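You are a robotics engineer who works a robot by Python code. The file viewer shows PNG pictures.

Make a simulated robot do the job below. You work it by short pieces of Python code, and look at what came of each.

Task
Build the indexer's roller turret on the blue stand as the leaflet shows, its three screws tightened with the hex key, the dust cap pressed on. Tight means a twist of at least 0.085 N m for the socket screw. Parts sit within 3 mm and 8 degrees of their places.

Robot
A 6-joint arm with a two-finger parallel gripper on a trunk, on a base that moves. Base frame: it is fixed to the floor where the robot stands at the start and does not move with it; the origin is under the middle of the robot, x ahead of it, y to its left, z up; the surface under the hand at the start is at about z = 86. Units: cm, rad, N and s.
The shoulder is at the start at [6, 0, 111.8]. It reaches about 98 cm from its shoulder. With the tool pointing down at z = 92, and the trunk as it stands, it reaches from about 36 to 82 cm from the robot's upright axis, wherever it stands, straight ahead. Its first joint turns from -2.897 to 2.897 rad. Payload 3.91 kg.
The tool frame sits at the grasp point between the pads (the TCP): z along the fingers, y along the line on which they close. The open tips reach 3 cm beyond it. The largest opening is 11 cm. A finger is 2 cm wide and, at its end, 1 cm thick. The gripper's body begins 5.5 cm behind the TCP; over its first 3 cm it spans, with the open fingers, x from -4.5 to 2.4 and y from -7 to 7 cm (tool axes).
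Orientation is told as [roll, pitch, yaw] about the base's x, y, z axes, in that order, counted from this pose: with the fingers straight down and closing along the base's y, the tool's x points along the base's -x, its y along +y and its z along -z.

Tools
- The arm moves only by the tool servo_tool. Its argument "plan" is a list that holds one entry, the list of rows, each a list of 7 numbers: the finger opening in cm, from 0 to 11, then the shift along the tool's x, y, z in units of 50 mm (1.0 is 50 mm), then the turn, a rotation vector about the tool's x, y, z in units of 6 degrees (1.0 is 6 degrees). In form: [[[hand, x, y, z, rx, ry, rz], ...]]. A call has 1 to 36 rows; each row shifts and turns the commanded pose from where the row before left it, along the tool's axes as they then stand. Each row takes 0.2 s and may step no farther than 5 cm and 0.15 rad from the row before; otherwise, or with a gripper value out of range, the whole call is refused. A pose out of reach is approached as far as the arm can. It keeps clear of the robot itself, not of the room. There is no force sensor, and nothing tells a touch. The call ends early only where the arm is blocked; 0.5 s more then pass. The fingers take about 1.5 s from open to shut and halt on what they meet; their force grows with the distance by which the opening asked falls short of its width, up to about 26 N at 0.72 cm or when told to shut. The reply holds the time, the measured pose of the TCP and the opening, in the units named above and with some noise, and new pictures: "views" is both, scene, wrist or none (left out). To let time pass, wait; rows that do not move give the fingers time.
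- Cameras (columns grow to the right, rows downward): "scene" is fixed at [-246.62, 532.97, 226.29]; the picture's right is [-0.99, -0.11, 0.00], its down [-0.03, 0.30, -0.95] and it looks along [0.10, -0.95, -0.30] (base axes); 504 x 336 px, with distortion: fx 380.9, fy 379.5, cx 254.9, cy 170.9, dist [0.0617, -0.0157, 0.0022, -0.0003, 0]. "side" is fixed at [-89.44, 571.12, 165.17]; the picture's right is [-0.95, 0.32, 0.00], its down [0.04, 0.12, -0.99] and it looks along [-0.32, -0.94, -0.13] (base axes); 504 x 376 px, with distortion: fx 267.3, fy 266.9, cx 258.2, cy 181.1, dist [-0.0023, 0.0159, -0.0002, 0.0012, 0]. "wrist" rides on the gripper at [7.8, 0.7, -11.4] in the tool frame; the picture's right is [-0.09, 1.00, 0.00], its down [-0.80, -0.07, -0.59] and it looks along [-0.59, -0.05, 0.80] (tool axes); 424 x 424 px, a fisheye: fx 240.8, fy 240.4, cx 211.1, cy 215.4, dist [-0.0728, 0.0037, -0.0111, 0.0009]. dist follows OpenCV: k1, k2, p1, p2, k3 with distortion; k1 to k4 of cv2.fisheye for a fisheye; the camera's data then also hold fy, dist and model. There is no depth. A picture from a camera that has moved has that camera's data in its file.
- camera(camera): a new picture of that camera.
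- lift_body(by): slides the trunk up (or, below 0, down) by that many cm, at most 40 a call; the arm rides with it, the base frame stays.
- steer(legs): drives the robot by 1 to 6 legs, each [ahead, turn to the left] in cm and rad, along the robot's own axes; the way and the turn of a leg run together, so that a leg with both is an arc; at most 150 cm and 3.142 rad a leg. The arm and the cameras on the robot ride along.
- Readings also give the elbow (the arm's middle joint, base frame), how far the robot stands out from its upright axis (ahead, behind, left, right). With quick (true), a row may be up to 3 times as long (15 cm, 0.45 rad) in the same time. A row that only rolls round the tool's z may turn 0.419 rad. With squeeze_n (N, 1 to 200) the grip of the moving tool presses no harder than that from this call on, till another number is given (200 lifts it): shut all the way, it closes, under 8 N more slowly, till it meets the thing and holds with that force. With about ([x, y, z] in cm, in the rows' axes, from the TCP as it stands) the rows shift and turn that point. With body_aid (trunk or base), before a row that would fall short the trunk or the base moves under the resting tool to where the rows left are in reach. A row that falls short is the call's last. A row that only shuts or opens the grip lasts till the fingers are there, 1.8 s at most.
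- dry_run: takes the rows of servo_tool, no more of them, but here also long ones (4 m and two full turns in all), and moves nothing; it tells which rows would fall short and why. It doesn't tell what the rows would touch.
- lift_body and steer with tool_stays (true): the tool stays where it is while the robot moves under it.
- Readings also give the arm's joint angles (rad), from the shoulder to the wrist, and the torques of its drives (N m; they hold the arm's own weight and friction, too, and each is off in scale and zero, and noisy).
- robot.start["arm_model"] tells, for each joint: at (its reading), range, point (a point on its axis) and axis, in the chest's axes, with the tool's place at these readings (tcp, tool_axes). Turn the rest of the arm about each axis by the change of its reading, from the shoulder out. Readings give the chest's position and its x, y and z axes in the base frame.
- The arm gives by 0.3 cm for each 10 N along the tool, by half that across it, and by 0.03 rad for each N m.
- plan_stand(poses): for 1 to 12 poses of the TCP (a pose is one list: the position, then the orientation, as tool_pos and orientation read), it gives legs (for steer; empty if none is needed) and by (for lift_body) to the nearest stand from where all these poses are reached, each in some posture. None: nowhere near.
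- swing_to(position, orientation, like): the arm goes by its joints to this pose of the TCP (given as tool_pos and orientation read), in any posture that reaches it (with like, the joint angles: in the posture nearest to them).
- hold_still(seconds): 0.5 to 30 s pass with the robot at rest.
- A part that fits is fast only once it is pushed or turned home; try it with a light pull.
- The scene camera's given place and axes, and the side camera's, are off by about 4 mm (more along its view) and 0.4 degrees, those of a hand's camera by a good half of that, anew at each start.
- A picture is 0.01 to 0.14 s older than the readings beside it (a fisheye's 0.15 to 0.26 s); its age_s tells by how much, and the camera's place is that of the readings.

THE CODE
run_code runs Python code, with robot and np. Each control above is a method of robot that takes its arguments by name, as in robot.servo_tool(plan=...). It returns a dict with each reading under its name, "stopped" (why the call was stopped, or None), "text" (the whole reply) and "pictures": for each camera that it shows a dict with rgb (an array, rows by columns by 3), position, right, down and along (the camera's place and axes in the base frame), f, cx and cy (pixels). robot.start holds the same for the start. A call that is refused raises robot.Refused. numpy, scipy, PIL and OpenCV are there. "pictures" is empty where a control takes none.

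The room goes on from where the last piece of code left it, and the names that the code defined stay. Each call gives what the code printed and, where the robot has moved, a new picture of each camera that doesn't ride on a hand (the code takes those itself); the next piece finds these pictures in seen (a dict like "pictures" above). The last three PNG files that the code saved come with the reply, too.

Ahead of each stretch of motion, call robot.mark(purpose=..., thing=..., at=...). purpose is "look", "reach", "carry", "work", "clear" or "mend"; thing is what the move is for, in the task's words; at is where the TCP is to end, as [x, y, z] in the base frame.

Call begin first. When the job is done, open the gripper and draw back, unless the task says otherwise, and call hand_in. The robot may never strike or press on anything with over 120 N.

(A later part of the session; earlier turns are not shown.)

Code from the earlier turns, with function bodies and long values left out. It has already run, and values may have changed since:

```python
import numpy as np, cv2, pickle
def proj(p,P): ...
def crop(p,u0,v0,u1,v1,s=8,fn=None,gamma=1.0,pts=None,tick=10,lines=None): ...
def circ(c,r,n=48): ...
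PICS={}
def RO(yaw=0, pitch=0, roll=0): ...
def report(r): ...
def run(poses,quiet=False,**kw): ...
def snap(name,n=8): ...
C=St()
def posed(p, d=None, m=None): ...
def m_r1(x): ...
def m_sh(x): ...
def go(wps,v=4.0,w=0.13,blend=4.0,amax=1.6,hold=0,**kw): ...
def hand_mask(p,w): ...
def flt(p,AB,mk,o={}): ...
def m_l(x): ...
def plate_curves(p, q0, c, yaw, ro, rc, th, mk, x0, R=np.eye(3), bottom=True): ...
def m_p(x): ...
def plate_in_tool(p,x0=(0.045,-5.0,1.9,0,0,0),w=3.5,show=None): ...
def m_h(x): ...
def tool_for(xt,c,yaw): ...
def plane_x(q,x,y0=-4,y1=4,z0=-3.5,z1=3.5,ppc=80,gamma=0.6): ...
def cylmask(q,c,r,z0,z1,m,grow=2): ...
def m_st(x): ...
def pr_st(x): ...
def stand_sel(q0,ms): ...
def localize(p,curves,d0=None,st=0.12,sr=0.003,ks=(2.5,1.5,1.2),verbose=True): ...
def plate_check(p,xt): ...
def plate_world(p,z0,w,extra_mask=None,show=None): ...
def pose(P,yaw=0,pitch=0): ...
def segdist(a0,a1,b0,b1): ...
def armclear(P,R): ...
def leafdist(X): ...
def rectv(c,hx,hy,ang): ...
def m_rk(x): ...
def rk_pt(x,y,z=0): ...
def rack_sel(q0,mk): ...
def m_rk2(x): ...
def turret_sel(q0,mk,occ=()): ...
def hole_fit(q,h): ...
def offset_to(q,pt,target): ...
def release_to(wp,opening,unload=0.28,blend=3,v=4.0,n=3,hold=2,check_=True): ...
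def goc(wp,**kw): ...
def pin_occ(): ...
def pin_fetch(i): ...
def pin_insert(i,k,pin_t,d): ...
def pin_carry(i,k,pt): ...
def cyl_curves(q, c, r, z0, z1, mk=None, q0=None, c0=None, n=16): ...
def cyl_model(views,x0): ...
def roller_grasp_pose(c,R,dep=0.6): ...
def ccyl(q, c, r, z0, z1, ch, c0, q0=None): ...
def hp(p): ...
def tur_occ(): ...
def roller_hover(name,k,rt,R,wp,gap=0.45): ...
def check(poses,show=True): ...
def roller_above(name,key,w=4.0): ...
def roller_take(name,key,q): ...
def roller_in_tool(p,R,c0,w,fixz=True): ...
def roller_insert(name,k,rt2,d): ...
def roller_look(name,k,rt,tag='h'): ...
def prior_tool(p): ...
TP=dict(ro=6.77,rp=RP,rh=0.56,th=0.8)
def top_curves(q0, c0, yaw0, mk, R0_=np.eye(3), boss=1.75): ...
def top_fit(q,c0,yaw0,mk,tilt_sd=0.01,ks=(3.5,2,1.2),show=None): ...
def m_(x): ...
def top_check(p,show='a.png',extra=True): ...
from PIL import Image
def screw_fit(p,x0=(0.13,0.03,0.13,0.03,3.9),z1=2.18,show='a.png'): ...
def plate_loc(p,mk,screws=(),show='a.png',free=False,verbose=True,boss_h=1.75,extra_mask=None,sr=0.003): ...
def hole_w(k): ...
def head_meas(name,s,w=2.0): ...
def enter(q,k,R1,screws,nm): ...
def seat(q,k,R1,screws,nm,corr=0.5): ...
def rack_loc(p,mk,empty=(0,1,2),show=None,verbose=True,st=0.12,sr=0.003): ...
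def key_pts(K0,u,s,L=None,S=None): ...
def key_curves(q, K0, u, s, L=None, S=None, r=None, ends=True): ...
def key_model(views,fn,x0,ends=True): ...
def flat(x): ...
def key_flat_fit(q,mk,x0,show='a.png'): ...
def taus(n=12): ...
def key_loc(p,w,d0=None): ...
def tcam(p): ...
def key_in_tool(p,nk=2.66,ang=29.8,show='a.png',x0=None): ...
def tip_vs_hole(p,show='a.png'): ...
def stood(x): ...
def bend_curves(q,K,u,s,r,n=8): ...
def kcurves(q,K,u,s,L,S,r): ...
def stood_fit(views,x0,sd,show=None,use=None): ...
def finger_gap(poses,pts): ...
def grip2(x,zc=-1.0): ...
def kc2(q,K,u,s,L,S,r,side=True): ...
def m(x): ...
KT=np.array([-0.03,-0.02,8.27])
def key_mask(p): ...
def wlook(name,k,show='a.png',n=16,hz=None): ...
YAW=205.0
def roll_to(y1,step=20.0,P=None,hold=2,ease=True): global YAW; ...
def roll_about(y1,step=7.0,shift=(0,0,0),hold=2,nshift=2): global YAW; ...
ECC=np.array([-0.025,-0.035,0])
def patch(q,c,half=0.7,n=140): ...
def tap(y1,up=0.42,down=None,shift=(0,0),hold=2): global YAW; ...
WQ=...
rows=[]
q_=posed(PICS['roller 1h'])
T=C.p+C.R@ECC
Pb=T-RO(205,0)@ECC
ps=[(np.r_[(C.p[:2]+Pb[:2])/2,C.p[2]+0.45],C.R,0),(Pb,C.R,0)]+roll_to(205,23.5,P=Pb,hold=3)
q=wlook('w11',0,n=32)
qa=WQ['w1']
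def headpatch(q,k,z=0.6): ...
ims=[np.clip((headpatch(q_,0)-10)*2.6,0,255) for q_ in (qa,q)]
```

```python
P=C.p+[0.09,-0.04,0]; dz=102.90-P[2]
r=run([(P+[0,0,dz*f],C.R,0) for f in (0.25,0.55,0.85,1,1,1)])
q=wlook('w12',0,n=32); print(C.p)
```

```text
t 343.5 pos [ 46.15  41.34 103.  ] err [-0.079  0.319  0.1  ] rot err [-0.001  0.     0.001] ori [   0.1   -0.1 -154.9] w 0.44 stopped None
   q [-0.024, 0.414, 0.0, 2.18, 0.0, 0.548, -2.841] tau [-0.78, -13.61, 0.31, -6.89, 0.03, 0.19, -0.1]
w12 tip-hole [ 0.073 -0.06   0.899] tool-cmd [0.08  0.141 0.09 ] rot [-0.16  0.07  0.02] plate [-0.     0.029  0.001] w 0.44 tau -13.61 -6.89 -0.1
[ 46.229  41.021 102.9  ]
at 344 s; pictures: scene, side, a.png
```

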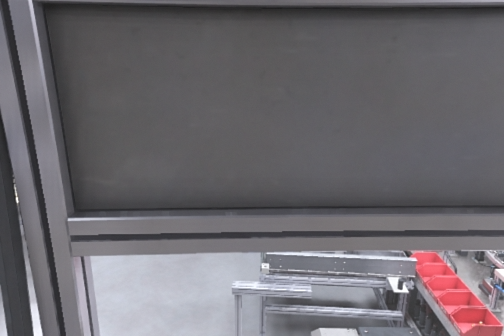

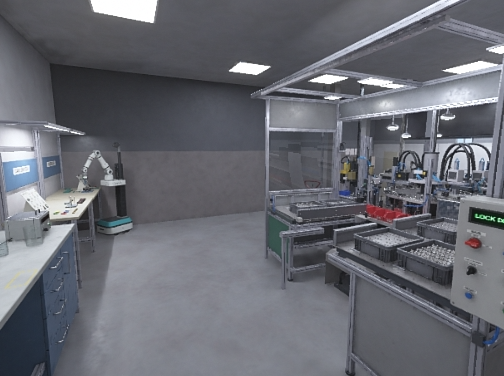

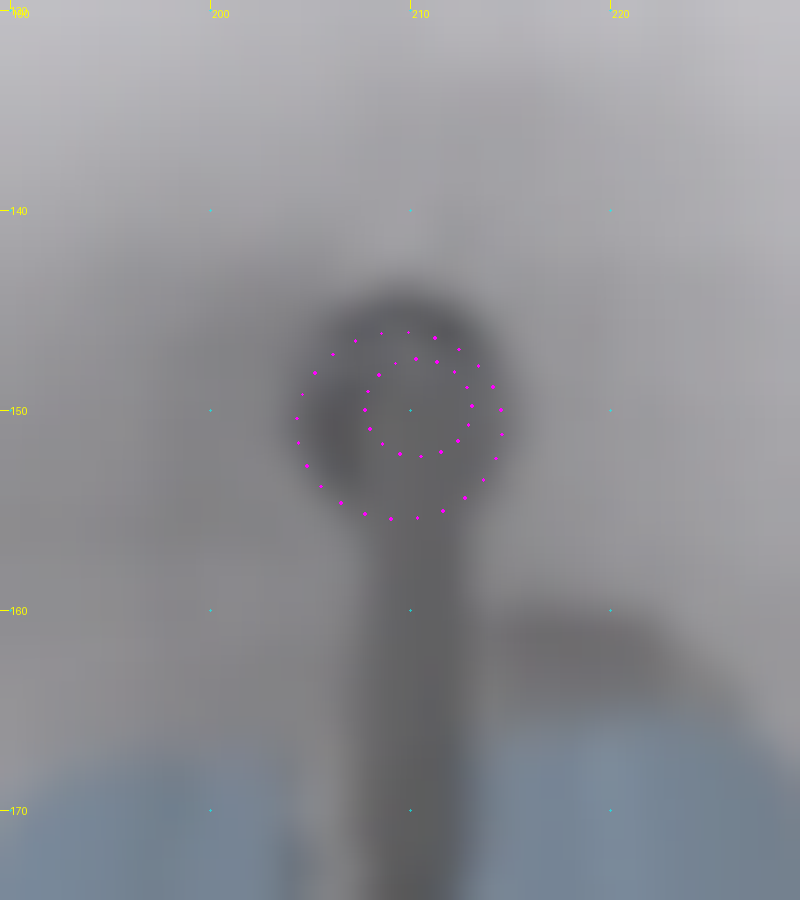

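```python
P=C.p+[-0.055,0.045,0]
r=run([(P+[0,0,z],C.R,0) for z in (0,-0.02,-0.1,-0.2,-0.25,-0.25,-0.25)])
q=wlook('w13',0,n=32); print(C.p)
```

```text
t 345.0 pos [ 46.07  41.3  102.66] err [-0.104  0.234  0.01 ] rot err [-0.003 -0.     0.001] ori [   0.2   -0.1 -154.9] w 0.44 stopped None
   q [-0.028, 0.419, 0.0, 2.182, -0.002, 0.545, -2.838] tau [-1.02, -12.73, 0.4, -6.89, 0.02, 0.0, -0.12]
w13 tip-hole [ 0.001 -0.003  0.711] tool-cmd [0.057 0.144 0.152] rot [-0.16  0.    0.07] plate [0.001 0.021 0.001] w 0.44 tau -12.73 -6.89 -0.12
[ 46.174  41.066 102.65 ]
at 345 s; pictures: scene, side, a.png
```

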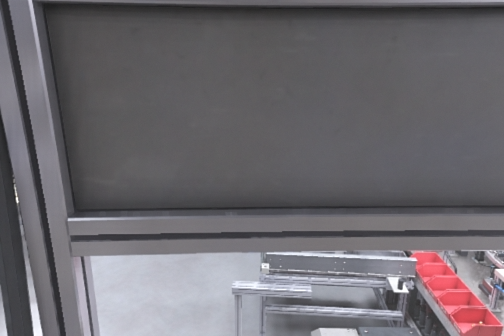

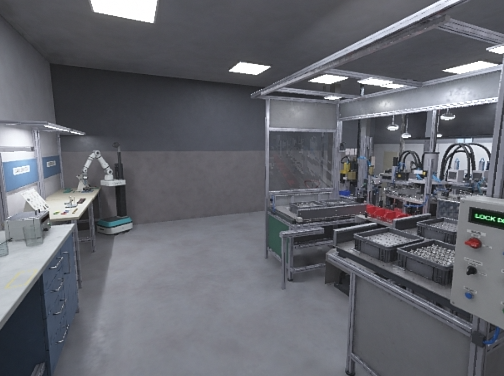

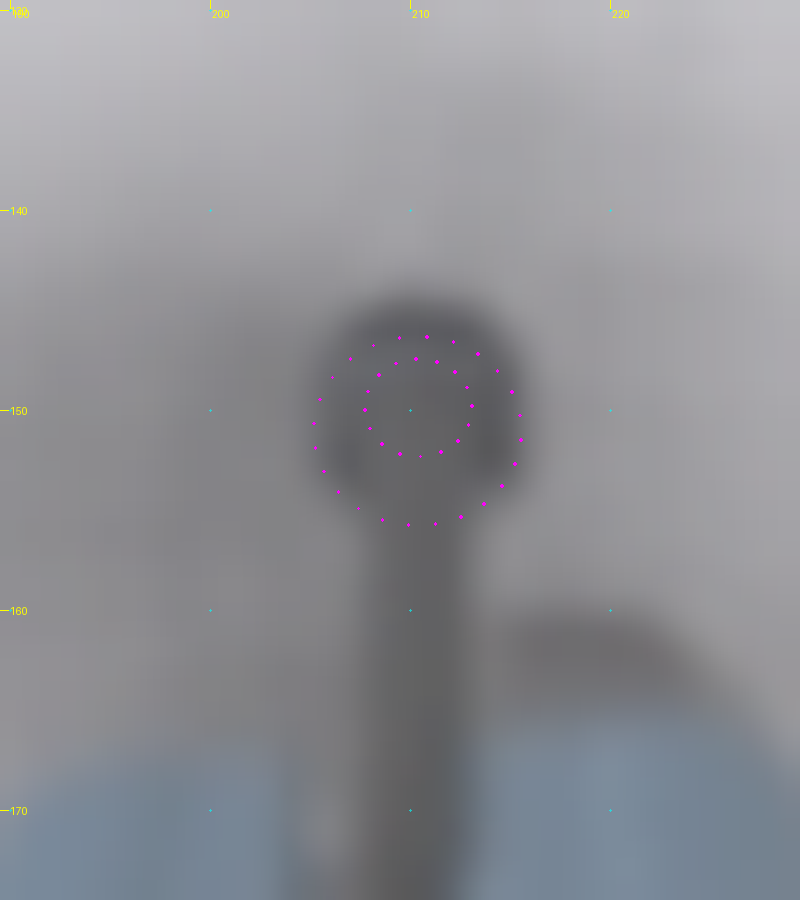

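```python
P=C.p.copy()
r=run([(P+[0,0,z],C.R,0) for z in (-0.1,-0.18,-0.18,-0.18)])
q=wlook('w14',0,n=32); print(C.p)
```

```text
t 345.9 pos [ 46.08  41.37 102.63] err [-0.094  0.304  0.16 ] rot err [ 0.    -0.003  0.002] ori [   0.1    0.2 -154.9] w 0.44 stopped None
   q [-0.03, 0.419, 0.0, 2.185, -0.007, 0.534, -2.833] tau [-1.61, -13.39, 0.22, -4.89, 0.14, 0.46, -0.13]
w14 tip-hole [ 0.008 -0.004  0.574] tool-cmd [0.036 0.151 0.19 ] rot [-0.14 -0.2   0.02] plate [ 0.003  0.032 -0.005] w 0.44 tau -13.39 -4.89 -0.13
[ 46.174  41.066 102.47 ]
at 346 s; pictures: scene, side, a.png
```

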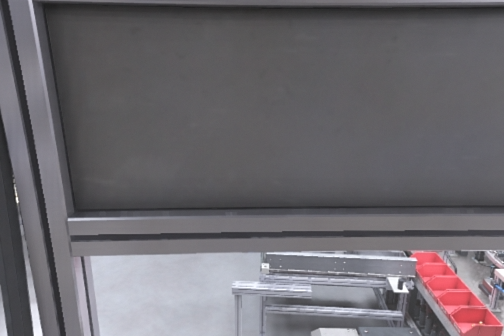

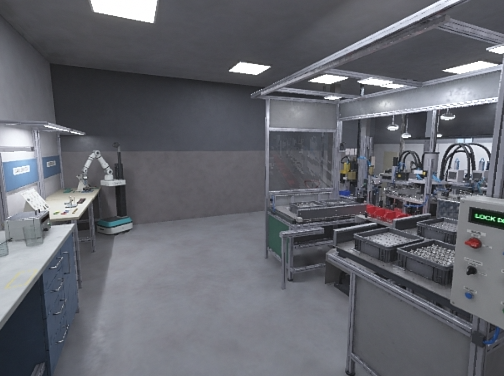

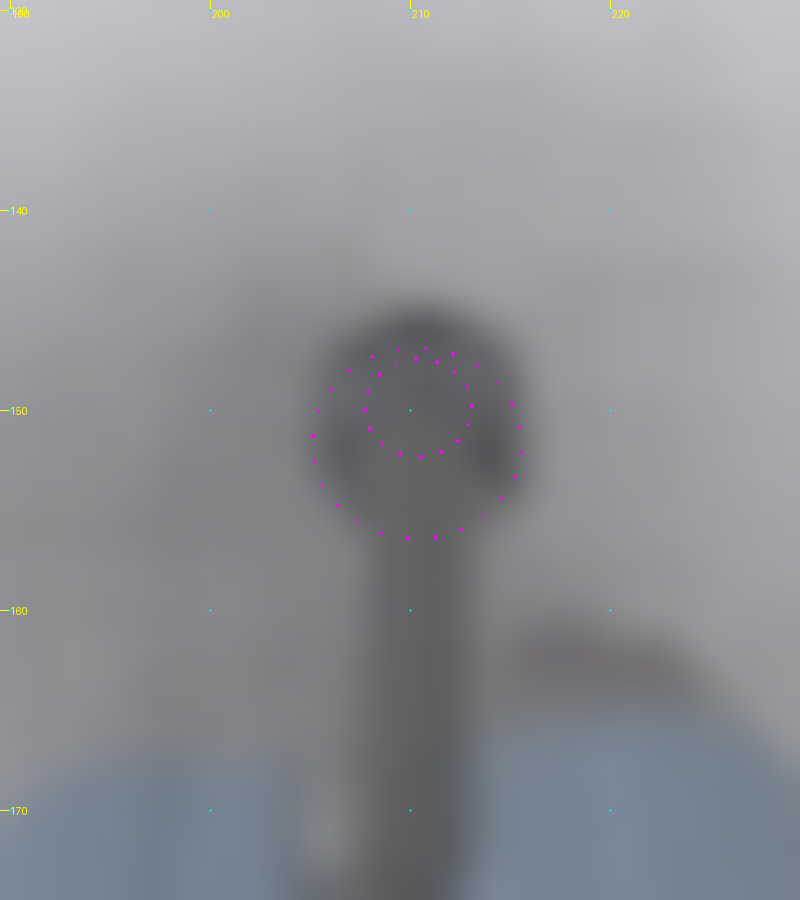

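```python
P=C.p+[0,0,-0.08]
r=run([(P,C.R,0)]+roll_to(85,20,P=P))
q=wlook('w15',0,n=16,hz=0.85)
```

```text
t 348.0 pos [ 46.05  41.37 102.6 ] err [-0.124  0.304  0.21 ] rot err [-0.005 -0.006  0.   ] ori [-0.3  0.2 85. ] w 0.44 stopped None
   q [-0.031, 0.422, 0.0, 2.185, -0.012, 0.534, -0.731] tau [-1.73, -11.54, 0.44, -5.24, 0.28, 0.08, -0.02]
w15 tip-hole [ 0.019 -0.019  0.561] tool-cmd [-0.056  0.111  0.263] rot [-0.38 -0.53  0.34] plate [ 0.006 -0.004  0.003] w 0.44 tau -11.54 -5.24 -0.02
at 348 s; pictures: scene, side, a.png
```

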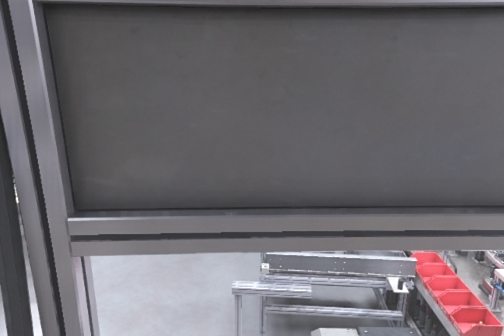

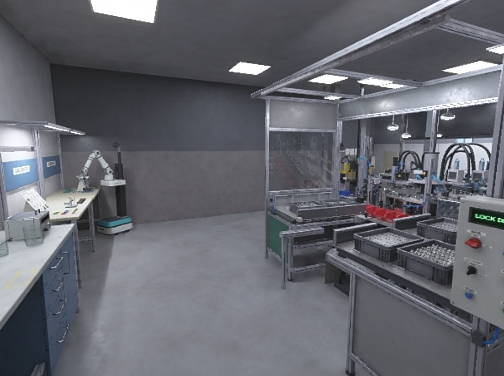

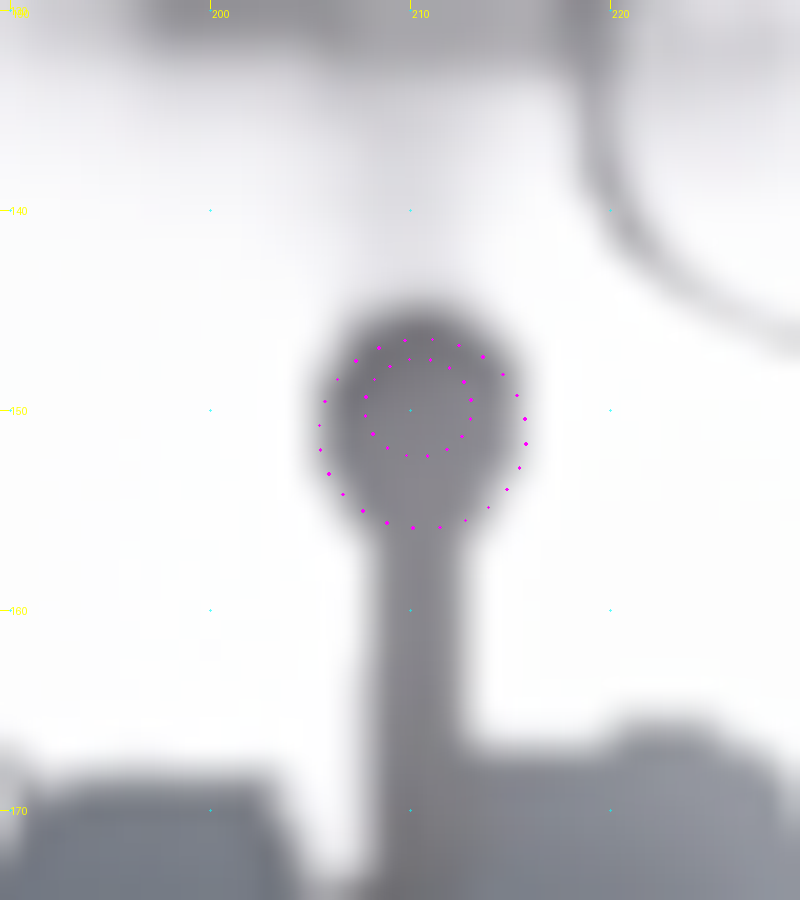

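```python
P=C.p+[-0.07,0.01,0]
r=run([(P,C.R,0)]+roll_to(-122,23,P=P))
q=wlook('w16',0,n=16,hz=0.85); print(C.p)
```

```text
t 350.7 pos [ 46.02  41.25 102.46] err [-0.084  0.174  0.07 ] rot err [-0.    -0.008 -0.001] ori [   0.4    0.2 -122. ] w 0.44 stopped None
   q [-0.031, 0.421, 0.0, 2.189, -0.014, 0.529, 2.889] tau [-1.97, -12.69, 0.52, -5.09, 0.17, 0.61, -0.1]
w16 tip-hole [-0.003  0.026  0.509] tool-cmd [0.163 0.172 0.212] rot [-0.09 -0.02  0.32] plate [0.051 0.016 0.003] w 0.44 tau -12.69 -5.09 -0.1
[ 46.104  41.076 102.39 ]
at 351 s; pictures: scene, side, a.png
```

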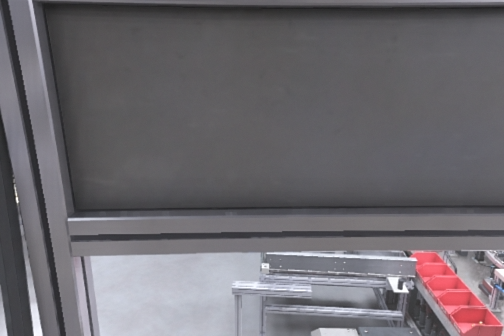

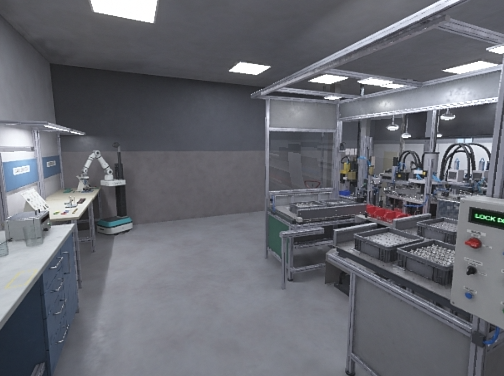

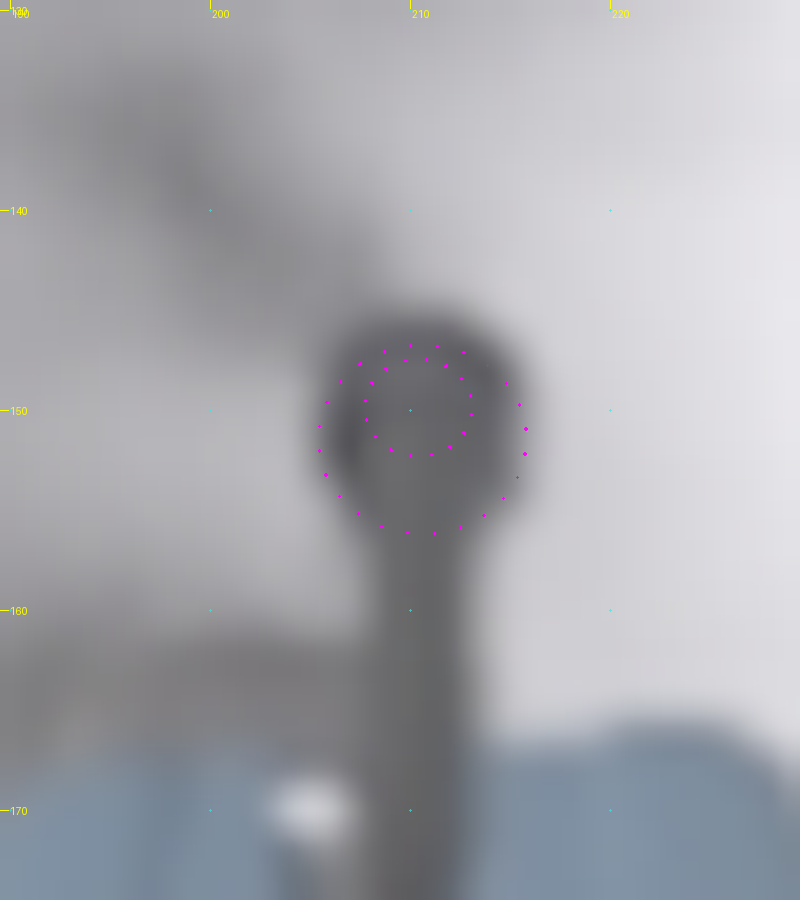

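```python
SW=dict(k=0,xy=np.array([46.14,41.065]),tip=0.509,turned=672.0,n=17,zoff=0.08)
YE=-122.0; YS=181.0
def nm_():
    SW['n']+=1; return 'w%d'%SW['n']
def cmdz(tip): return TP['c'][2]+tip+KT[2]-SW['zoff']
def wind_back(ys=YS):
    Pb=np.r_[SW['xy']-(RO(ys,0)@ECC)[:2],cmdz(SW['tip']+0.33+0.22)]
    ps=[(np.r_[C.p[:2],C.p[2]+0.62*(Pb[2]-C.p[2])],C.R,0),(Pb,C.R,0),(Pb,C.R,0)]+roll_to(ys,23.6,P=Pb,hold=1)
    run(ps,quiet=True); return wlook(nm_(),SW['k'],show=None,n=10)
def put_in(q,gain=0.55,pre=0.17):
    d=-gain*q['rel'][:2]*(np.linalg.norm(q['rel'][:2])>0.035); P=np.r_[C.p[:2]+d,C.p[2]]; dz=cmdz(SW['tip']-pre)-P[2]
    run([(P+[0,0,dz*f],C.R,0) for f in (0.15,0.42,0.72,0.95,1,1)],quiet=True)
    q=wlook(nm_(),SW['k'],show='a.png',n=10,hz=SW['tip']+0.33); return q,q['rel'][2]<SW['tip']+0.12
def stroke(y1,step=23.6,hold=1,look=True):
    y0=YAW; P=np.r_[SW['xy'],min(C.p[2],cmdz(SW['tip']-0.17))]
    pre=[(P,C.R,0)] if np.abs(P-C.p).max()>1e-6 else []
    run(pre+roll_to(y1,step,P=P if pre else None,hold=hold),quiet=True)
    SW['turned']+=y0-y1; SW['tip']-=0.08*(y0-y1)/360
    if look:
        q=wlook(nm_(),SW['k'],show='b.png',n=10,hz=SW['tip']+0.33); print('   turned',SW['turned'],'expected tip',round(SW['tip'],3)); return q
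q=wind_back(); q,ok=put_in(q); print(ok)
if ok: q=stroke(YE)
```

```text
t 354.8 pos [ 46.15  41.25 103.18] err [-0.016  0.22   0.111] rot err [-0.006  0.001  0.   ] ori [   0.3   -0.1 -179. ] w 0.44 stopped None
   q [-0.03, 0.41, 0.0, 2.18, -0.005, 0.557, -2.412] tau [-1.12, -14.18, 0.44, -7.26, -0.02, 0.07, 0.02]
w18 tip-hole [ 0.001 -0.001  1.09 ] tool-cmd [0.069 0.167 0.119] rot [-0.27  0.09 -0.07] plate [-0.001  0.005  0.008] w 0.44 tau -14.18 -7.26 0.02
t 356.0 pos [ 46.01  41.27 102.52] err [-0.156  0.24   0.171] rot err [-0.006 -0.005 -0.003] ori [   0.3    0.3 -179.2] w 0.44 stopped None
   q [-0.03, 0.422, 0.0, 2.183, -0.012, 0.536, -2.405] tau [-1.72, -12.34, 0.59, -5.36, 0.13, 0.51, -0.07]
w19 tip-hole [ 0.027 -0.011  0.477] tool-cmd [0.066 0.152 0.22 ] rot [-0.26 -0.12 -0.1 ] plate [-0.001  0.001  0.002] w 0.44 tau -12.34 -5.36 -0.07
True
t 359.6 pos [ 46.07  41.25 102.5 ] err [-0.07   0.185  0.151] rot err [-0.003 -0.001 -0.001] ori [   0.1   -0.1 -122. ] w 0.44 stopped None
   q [-0.028, 0.424, 0.0, 2.185, -0.005, 0.532, 2.876] tau [-0.39, -13.42, 0.36, -6.02, 0.09, 0.07, -0.09]
w20 tip-hole [-0.024 -0.018  0.422] tool-cmd [0.119 0.175 0.164] rot [-0.37  0.06  0.14] plate [0.052 0.011 0.001] w 0.44 tau -13.42 -6.02 -0.09
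   turned 975.0 expected tip 0.442
at 360 s; pictures: scene, side, a.png, b.png
```

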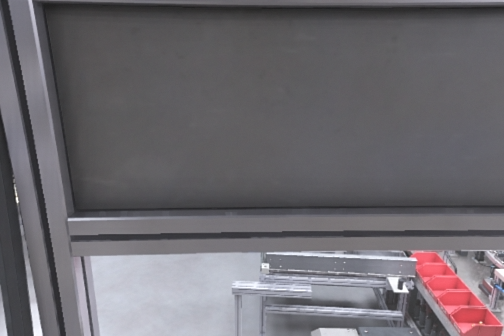

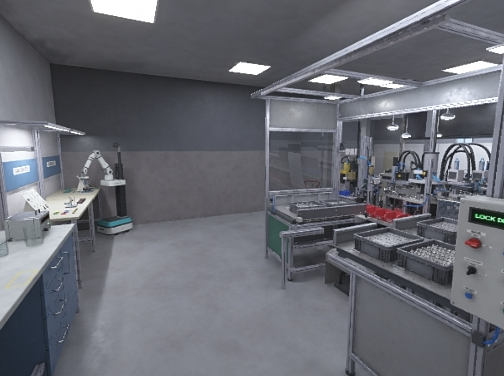

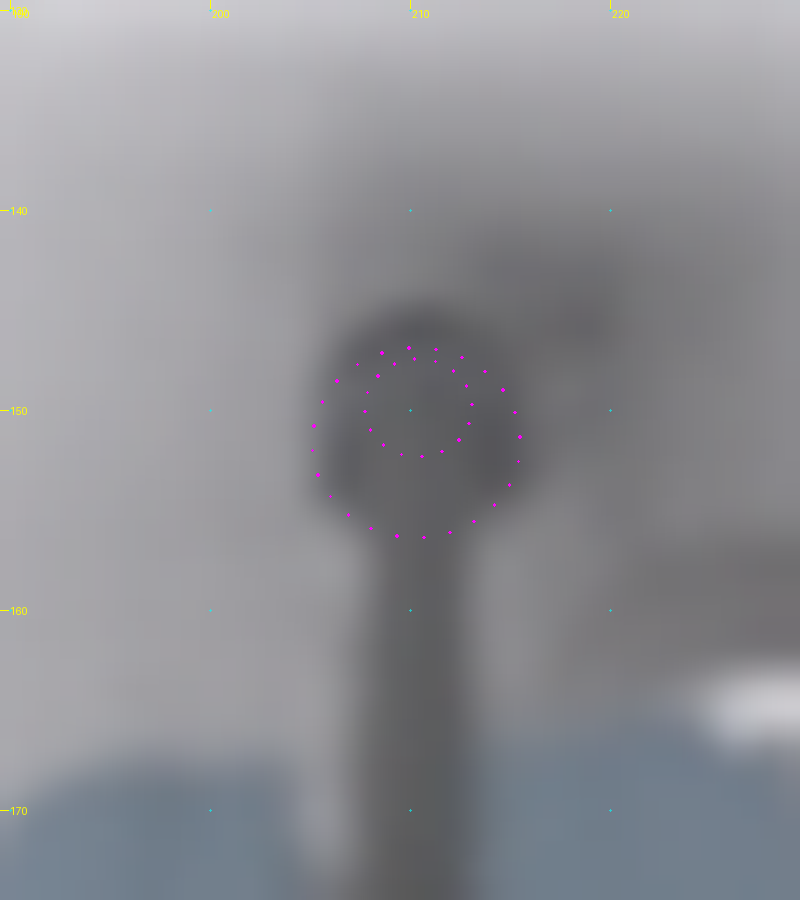

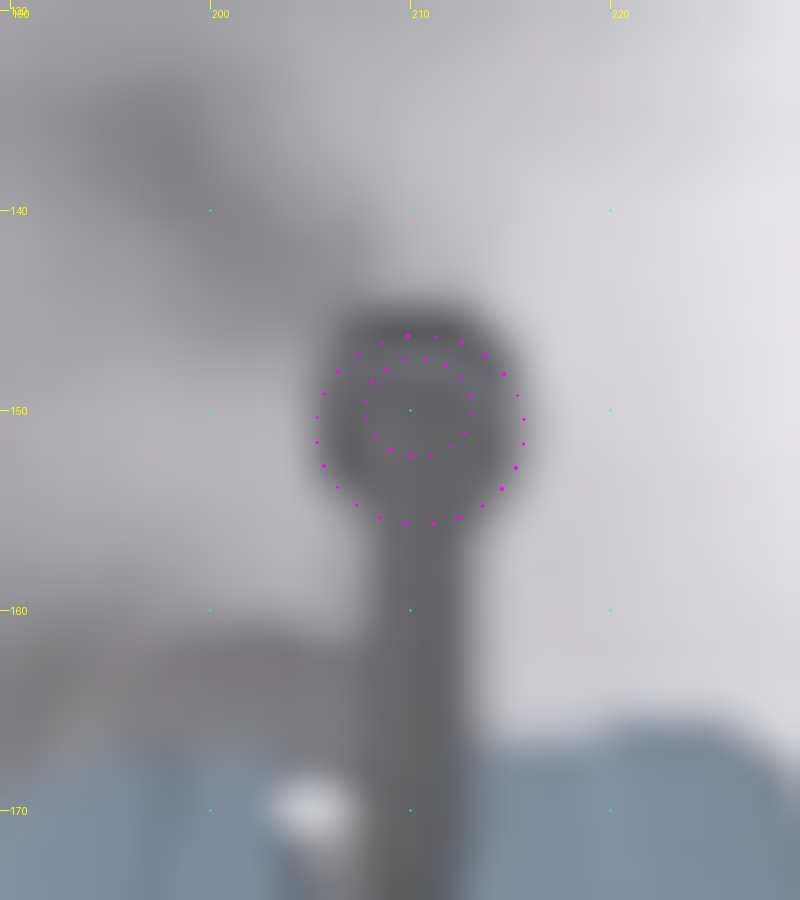

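```python
SW['tip']=0.43
q=wind_back(); q,ok=put_in(q); print(ok)
if ok: q=stroke(YE)
```

```text
t 363.7 pos [ 46.06  41.12 103.01] err [-0.106  0.09   0.02 ] rot err [-0.006 -0.001  0.001] ori [   0.3    0.1 -178.9] w 0.44 stopped None
   q [-0.028, 0.412, 0.0, 2.182, -0.007, 0.552, -2.414] tau [-0.49, -13.42, 0.43, -7.08, -0.07, 0.24, -0.08]
w21 tip-hole [-0.091  0.008  0.948] tool-cmd [-0.023  0.167  0.054] rot [-0.25  0.06  0.15] plate [0.001 0.001 0.006] w 0.44 tau -13.42 -7.08 -0.08
t 364.9 pos [ 46.06  41.25 102.47] err [-0.155  0.224  0.2  ] rot err [-0.006  0.001 -0.001] ori [   0.3   -0.1 -179. ] w 0.44 stopped None
   q [-0.028, 0.426, 0.0, 2.182, -0.005, 0.538, -2.414] tau [-0.36, -12.7, 0.42, -5.98, 0.03, 0.09, -0.02]
w22 tip-hole [-0.011 -0.017  0.397] tool-cmd [0.012 0.146 0.221] rot [-0.23  0.11 -0.01] plate [-0.     0.002  0.005] w 0.44 tau -12.7 -5.98 -0.02
True
t 368.5 pos [ 46.11  41.32 102.46] err [-0.03   0.255  0.19 ] rot err [-0.003 -0.001  0.   ] ori [   0.2   -0.1 -122. ] w 0.44 stopped None
   q [-0.031, 0.426, 0.0, 2.185, -0.012, 0.532, 2.882] tau [-1.1, -13.7, 0.43, -6.89, 0.08, -0.14, 0.04]
w23 tip-hole [-0.008 -0.027  0.32 ] tool-cmd [0.139 0.188 0.142] rot [-0.39 -0.09 -0.05] plate [0.081 0.025 0.002] w 0.44 tau -13.7 -6.89 0.04
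   turned 1278.0 expected tip 0.363
at 369 s; pictures: scene, side, a.png, b.png
```

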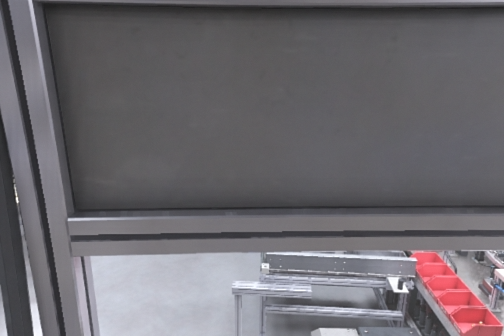

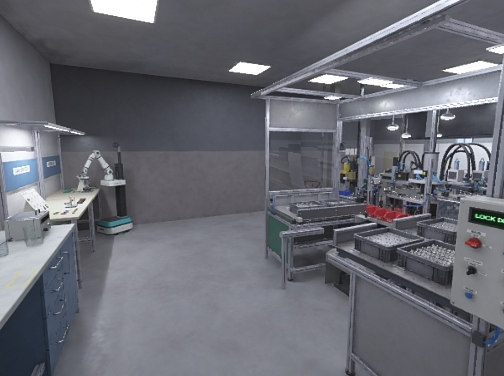

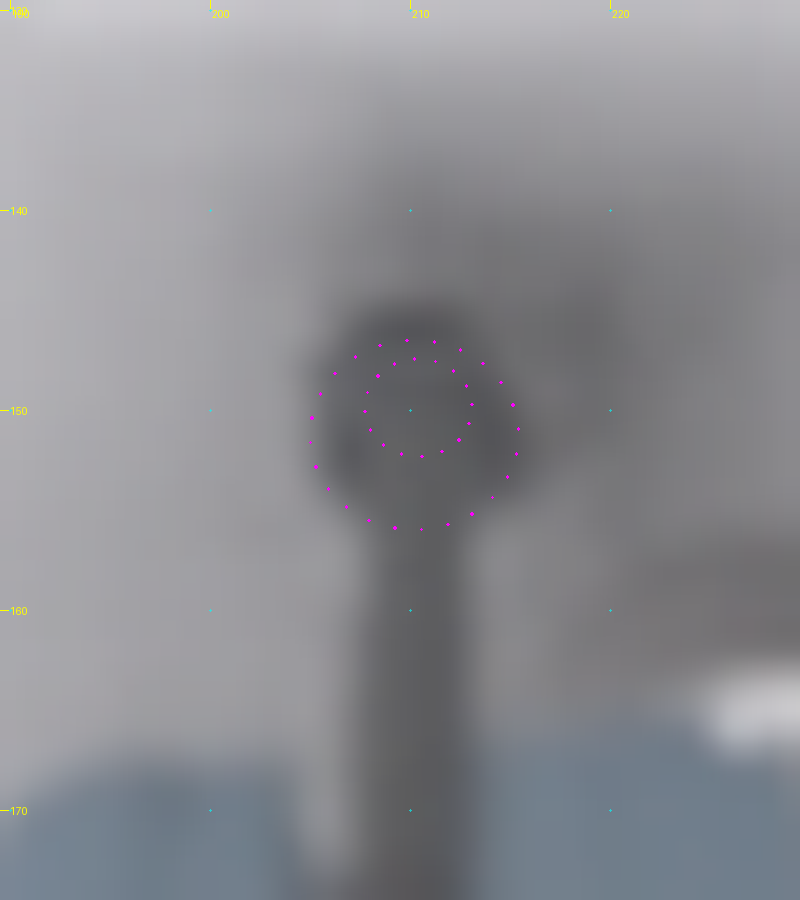

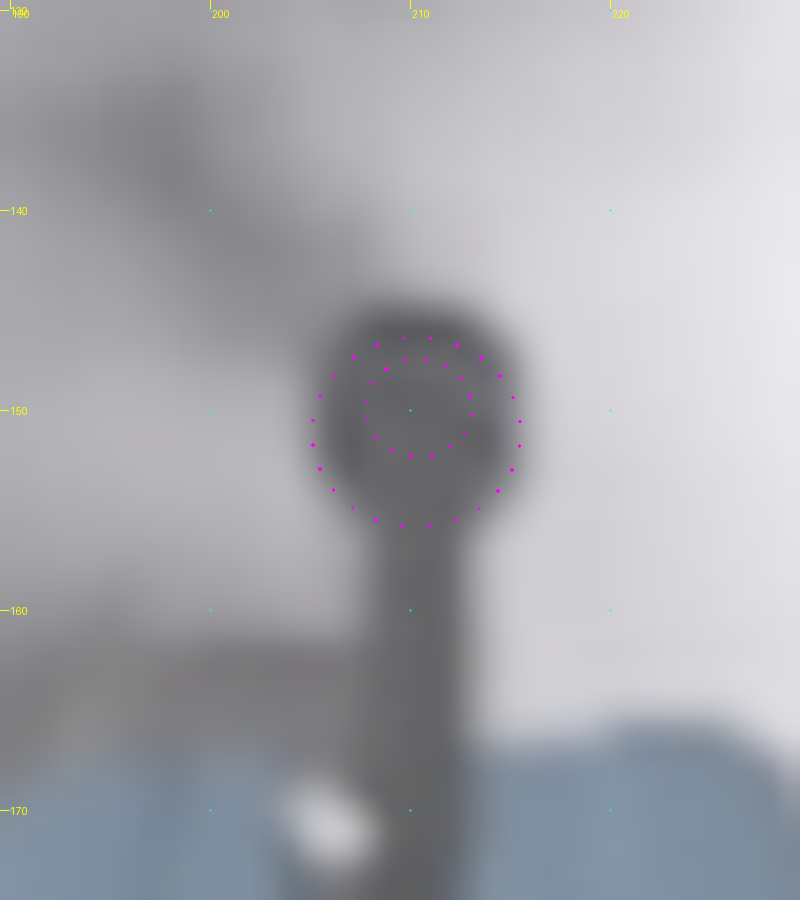

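```python
def feel(y1,step=20.0,lim=0.465):
    # turn on in short steps until the pads are pried (the screw is seated) or y1 is reached
    out=[]
    while YAW>y1+1e-6:
        y0=YAW; y=max(y1,YAW-step); run(roll_to(y,step+0.1,hold=0,ease=False),quiet=True)
        SW['turned']+=y0-y; SW['tip']-=0.1*(y0-y)/360
        w=C.r['gripper_width']; out.append((round(y),w,C.r['joint torques'][6]))
        if w>lim or w<0.41: break
    print(out); return w>lim or w<0.41
SW['tip']=0.325
q=wind_back(); q,ok=put_in(q); print(ok)
if ok:
    stroke(40,look=False,hold=0); print(C.r['gripper_width'])
    if C.r['gripper_width']<0.465: hit=feel(YE,20.25)
    q=wlook(nm_(),0,show='b.png',hz=SW['tip']+0.33); print(SW,YAW)
```

```text
t 372.6 pos [ 45.99  41.22 102.75] err [-0.176  0.19  -0.135] rot err [-0.002 -0.002  0.   ] ori [   0.1    0.1 -179. ] w 0.44 stopped None
   q [-0.028, 0.415, 0.0, 2.185, -0.003, 0.543, -2.416] tau [-1.3, -12.84, 0.45, -6.2, -0.02, 0.09, -0.01]
w24 tip-hole [-0.003 -0.048  0.816] tool-cmd [0.053 0.101 0.024] rot [-0.12  0.01 -0.04] plate [-0.002  0.007  0.003] w 0.44 tau -12.84 -6.2 -0.01
t 373.9 pos [ 46.03  41.31 102.43] err [-0.137  0.253  0.265] rot err [-0.002 -0.002 -0.002] ori [   0.1    0.1 -179.1] w 0.44 stopped None
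   q [-0.028, 0.428, 0.0, 2.183, -0.005, 0.532, -2.414] tau [-0.97, -11.46, -0.09, -5.35, -0.01, -0.06, -0.05]
w25 tip-hole [-0.024  0.001  0.297] tool-cmd [0.032 0.123 0.227] rot [-0.13  0.01 -0.07] plate [-0.001  0.005  0.005] w 0.44 tau -11.46 -5.35 -0.05
True
t 376.0 pos [ 46.03  41.28 102.39] err [-0.11   0.215  0.225] rot err [ 0.003 -0.001  0.006] ori [ 0.1 -0.2 40.3] w 0.44 stopped None
   q [-0.026, 0.428, 0.0, 2.187, 0.0, 0.527, 0.037] tau [-1.38, -12.59, 0.55, -5.81, 0.05, 0.0, -0.02]
0.44
t 376.5 pos [ 46.04  41.29 102.39] err [-0.1    0.225  0.225] rot err [-0.    -0.002  0.003] ori [-0.1 -0.1 19.9] w 0.44 stopped None
   q [-0.028, 0.428, 0.0, 2.185, -0.003, 0.529, 0.393] tau [-1.22, -12.25, 0.04, -6.83, -0.05, 0.13, -0.02]
t 377.1 pos [ 46.04  41.29 102.38] err [-0.1    0.225  0.215] rot err [-0.003 -0.001  0.004] ori [-0.2 -0.1 -0.3] w 0.44 stopped None
   q [-0.028, 0.428, 0.0, 2.185, -0.005, 0.529, 0.749] tau [-0.67, -11.92, 0.4, -5.83, 0.05, 0.09, 0.01]
t 377.7 pos [ 46.09  41.16 102.29] err [-0.05   0.095  0.125] rot err [-0.001 -0.003  0.003] ori [  0.   -0.2 -20.6] w 0.44 stopped None
   q [-0.03, 0.428, 0.0, 2.185, -0.009, 0.531, 1.108] tau [-0.38, -12.17, 0.23, -6.23, 0.09, 0.15, -0.1]
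t 378.4 pos [ 46.1   41.17 102.29] err [-0.04   0.105  0.125] rot err [-0.006 -0.     0.007] ori [ -0.2  -0.2 -40.6] w 0.44 stopped None
   q [-0.03, 0.429, 0.0, 2.182, -0.007, 0.534, 1.457] tau [-1.09, -12.17, 0.54, -6.66, -0.02, 0.16, 0.01]
t 378.9 pos [ 46.12  41.18 102.28] err [-0.02   0.115  0.115] rot err [-0.006  0.004  0.007] ori [ -0.3  -0.2 -60.8] w 0.44 stopped None
   q [-0.028, 0.431, 0.0, 2.18, -0.007, 0.536, 1.808] tau [-1.03, -12.54, 0.67, -5.71, 0.09, -0.01, -0.01]
t 379.5 pos [ 46.08  41.17 102.28] err [-0.06   0.105  0.115] rot err [-0.006  0.     0.004] ori [ -0.1  -0.3 -81.2] w 0.44 stopped None
   q [-0.03, 0.429, 0.0, 2.183, -0.01, 0.532, 2.169] tau [-1.8, -12.27, 0.57, -5.46, 0.19, 0.2, -0.05]
t 380.1 pos [ 46.08  41.16 102.27] err [-0.06   0.095  0.105] rot err [-0.004 -0.     0.003] ori [   0.1   -0.2 -101.6] w 0.44 stopped None
   q [-0.028, 0.428, 0.0, 2.185, -0.005, 0.531, 2.519] tau [-1.41, -12.45, 0.93, -5.8, 0.02, 0.0, -0.07]
t 380.8 pos [ 46.09  41.16 102.27] err [-0.05   0.095  0.105] rot err [-0.002 -0.002  0.004] ori [   0.2   -0.1 -121.8] w 0.44 stopped None
   q [-0.028, 0.429, 0.0, 2.183, -0.003, 0.531, 2.869] tau [-1.33, -12.14, 0.77, -6.44, 0.0, 0.03, -0.05]
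[(20, 0.44, -0.02), (0, 0.44, 0.01), (-21, 0.44, -0.1), (-41, 0.44, 0.01), (-61, 0.44, -0.01), (-82, 0.44, -0.05), (-102, 0.44, -0.07), (-122, 0.44, -0.05)]
w26 tip-hole [-0.003 -0.023  0.263] tool-cmd [0.138 0.149 0.189] rot [-0.15  0.    1.98] plate [0.061 0.02  0.001] w 0.44 tau -12.14 -6.44 -0.05
{'k': 0, 'xy': array([46.14 , 41.065]), 'tip': 0.24866666666666676, 'turned': 1581.0, 'n': 26, 'zoff': 0.08} -122.0
at 381 s; pictures: scene, side, a.png, b.png
```

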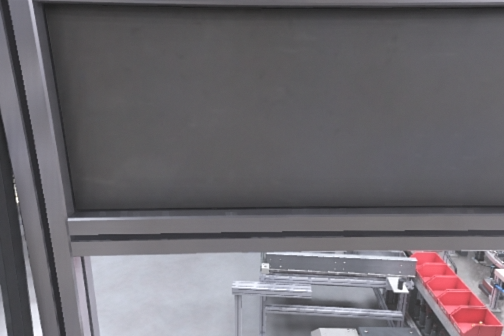

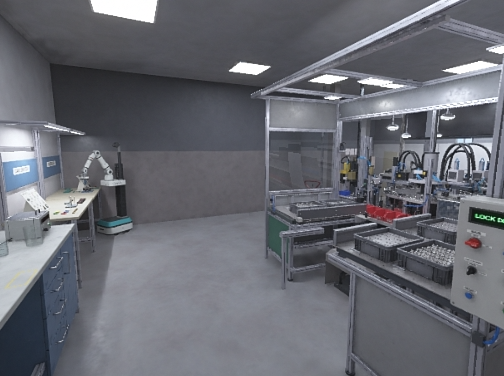

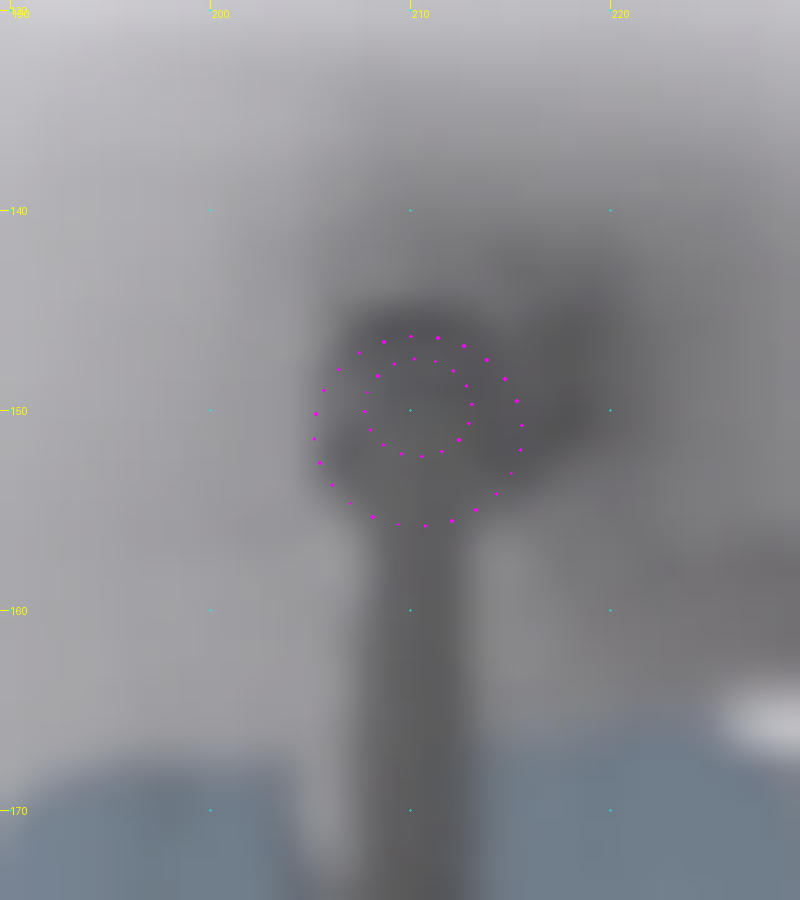

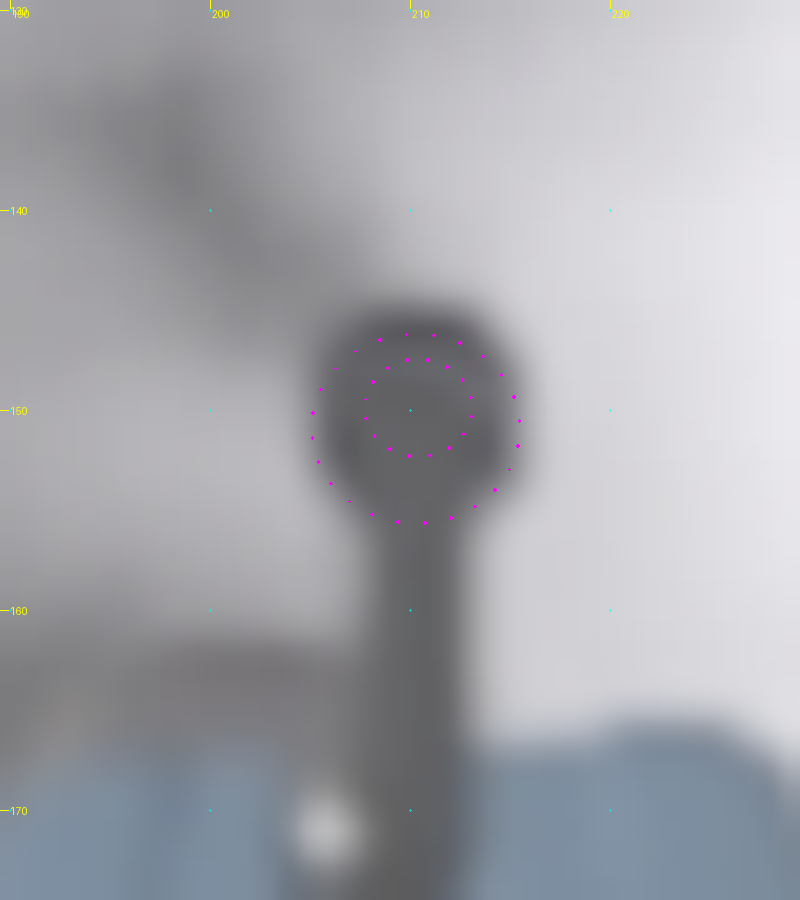

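```python
SW['tip']=0.25
_report=report
def silent(f,*a_,**k_):
    global report
    report=lambda *x,**y:None
    try: return f(*a_,**k_)
    finally: report=_report
import io,contextlib
def feel(y1,step=20.0,lim=0.465):
    out=[]; hit=False
    while YAW>y1+1e-6:
        y0=YAW; y=max(y1,YAW-step)
        with contextlib.redirect_stdout(io.StringIO()): run(roll_to(y,step+0.1,hold=0,ease=False),quiet=True)
        SW['turned']+=y0-y; SW['tip']-=0.1*(y0-y)/360
        w=C.r['gripper_width']; out.append((round(y),w,C.r['joint torques'][6]))
        if w>lim or w<0.41: hit=True; break
    print(out); return hit
q=wind_back(); q,ok=put_in(q); print(ok)
if ok:
    run([(np.r_[SW['xy'],C.p[2]],C.R,0)])
    hit=feel(YE,20.2); robot.hold_still(seconds=0.5)
    q=wlook(nm_(),0,show='b.png',hz=SW['tip']+0.33); print(SW,YAW)
```

```text
t 384.7 pos [ 45.99  41.23 102.78] err [-0.176  0.2   -0.03 ] rot err [-0.004 -0.    -0.002] ori [   0.2    0.  -179.1] w 0.44 stopped None
   q [-0.03, 0.419, 0.0, 2.182, -0.007, 0.546, -2.41] tau [-0.75, -13.64, 0.82, -6.82, 0.01, 0.14, -0.02]
w27 tip-hole [0.016 0.031 0.769] tool-cmd [0.077 0.191 0.054] rot [-0.25  0.04 -0.64] plate [-0.001  0.     0.004] w 0.44 tau -13.64 -6.82 -0.02
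t 386.0 pos [ 45.95  41.15 102.3 ] err [-0.207  0.137  0.21 ] rot err [-0.007 -0.     0.005] ori [   0.4    0.  -178.7] w 0.44 stopped None
   q [-0.03, 0.429, 0.0, 2.182, -0.009, 0.532, -2.416] tau [-0.3, -11.32, 0.65, -5.29, 0.14, 0.21, -0.16]
w28 tip-hole [-0.024 -0.016  0.234] tool-cmd [0.036 0.164 0.238] rot [-0.24 -0.04  0.32] plate [-0.001  0.004  0.004] w 0.44 tau -11.32 -5.29 -0.16
True
t 386.3 pos [ 45.95  41.15 102.3 ] err [-0.19   0.085  0.21 ] rot err [-0.007 -0.     0.005] ori [   0.4    0.  -178.7] w 0.44 stopped None
   q [-0.03, 0.429, 0.0, 2.182, -0.009, 0.532, -2.416] tau [-1.12, -11.7, 0.16, -5.14, 0.1, 0.13, -0.1]
[(161, 0.44, 0.07), (141, 0.44, 0.01), (120, 0.44, -0.09), (100, 0.44, 0.02), (80, 0.44, 0.0), (60, 0.44, -0.11), (40, 0.44, -0.13), (19, 0.44, -0.02), (-1, 0.44, 0.06), (-21, 0.44, -0.09), (-41, 0.44, -0.13), (-61, 0.44, -0.13), (-82, 0.44, -0.06), (-102, 0.44, 0.03), (-122, 0.44, -0.01)]
w29 tip-hole [ 0.005 -0.019  0.162] tool-cmd [0.168 0.155 0.163] rot [-0.18  0.12  0.27] plate [0.067 0.014 0.001] w 0.44 tau -11.76 -5.88 -0.01
{'k': 0, 'xy': array([46.14 , 41.065]), 'tip': 0.16583333333333317, 'turned': 1884.0000000000007, 'n': 29, 'zoff': 0.08} -122.0
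at 396 s; pictures: scene, side, a.png, b.png
```

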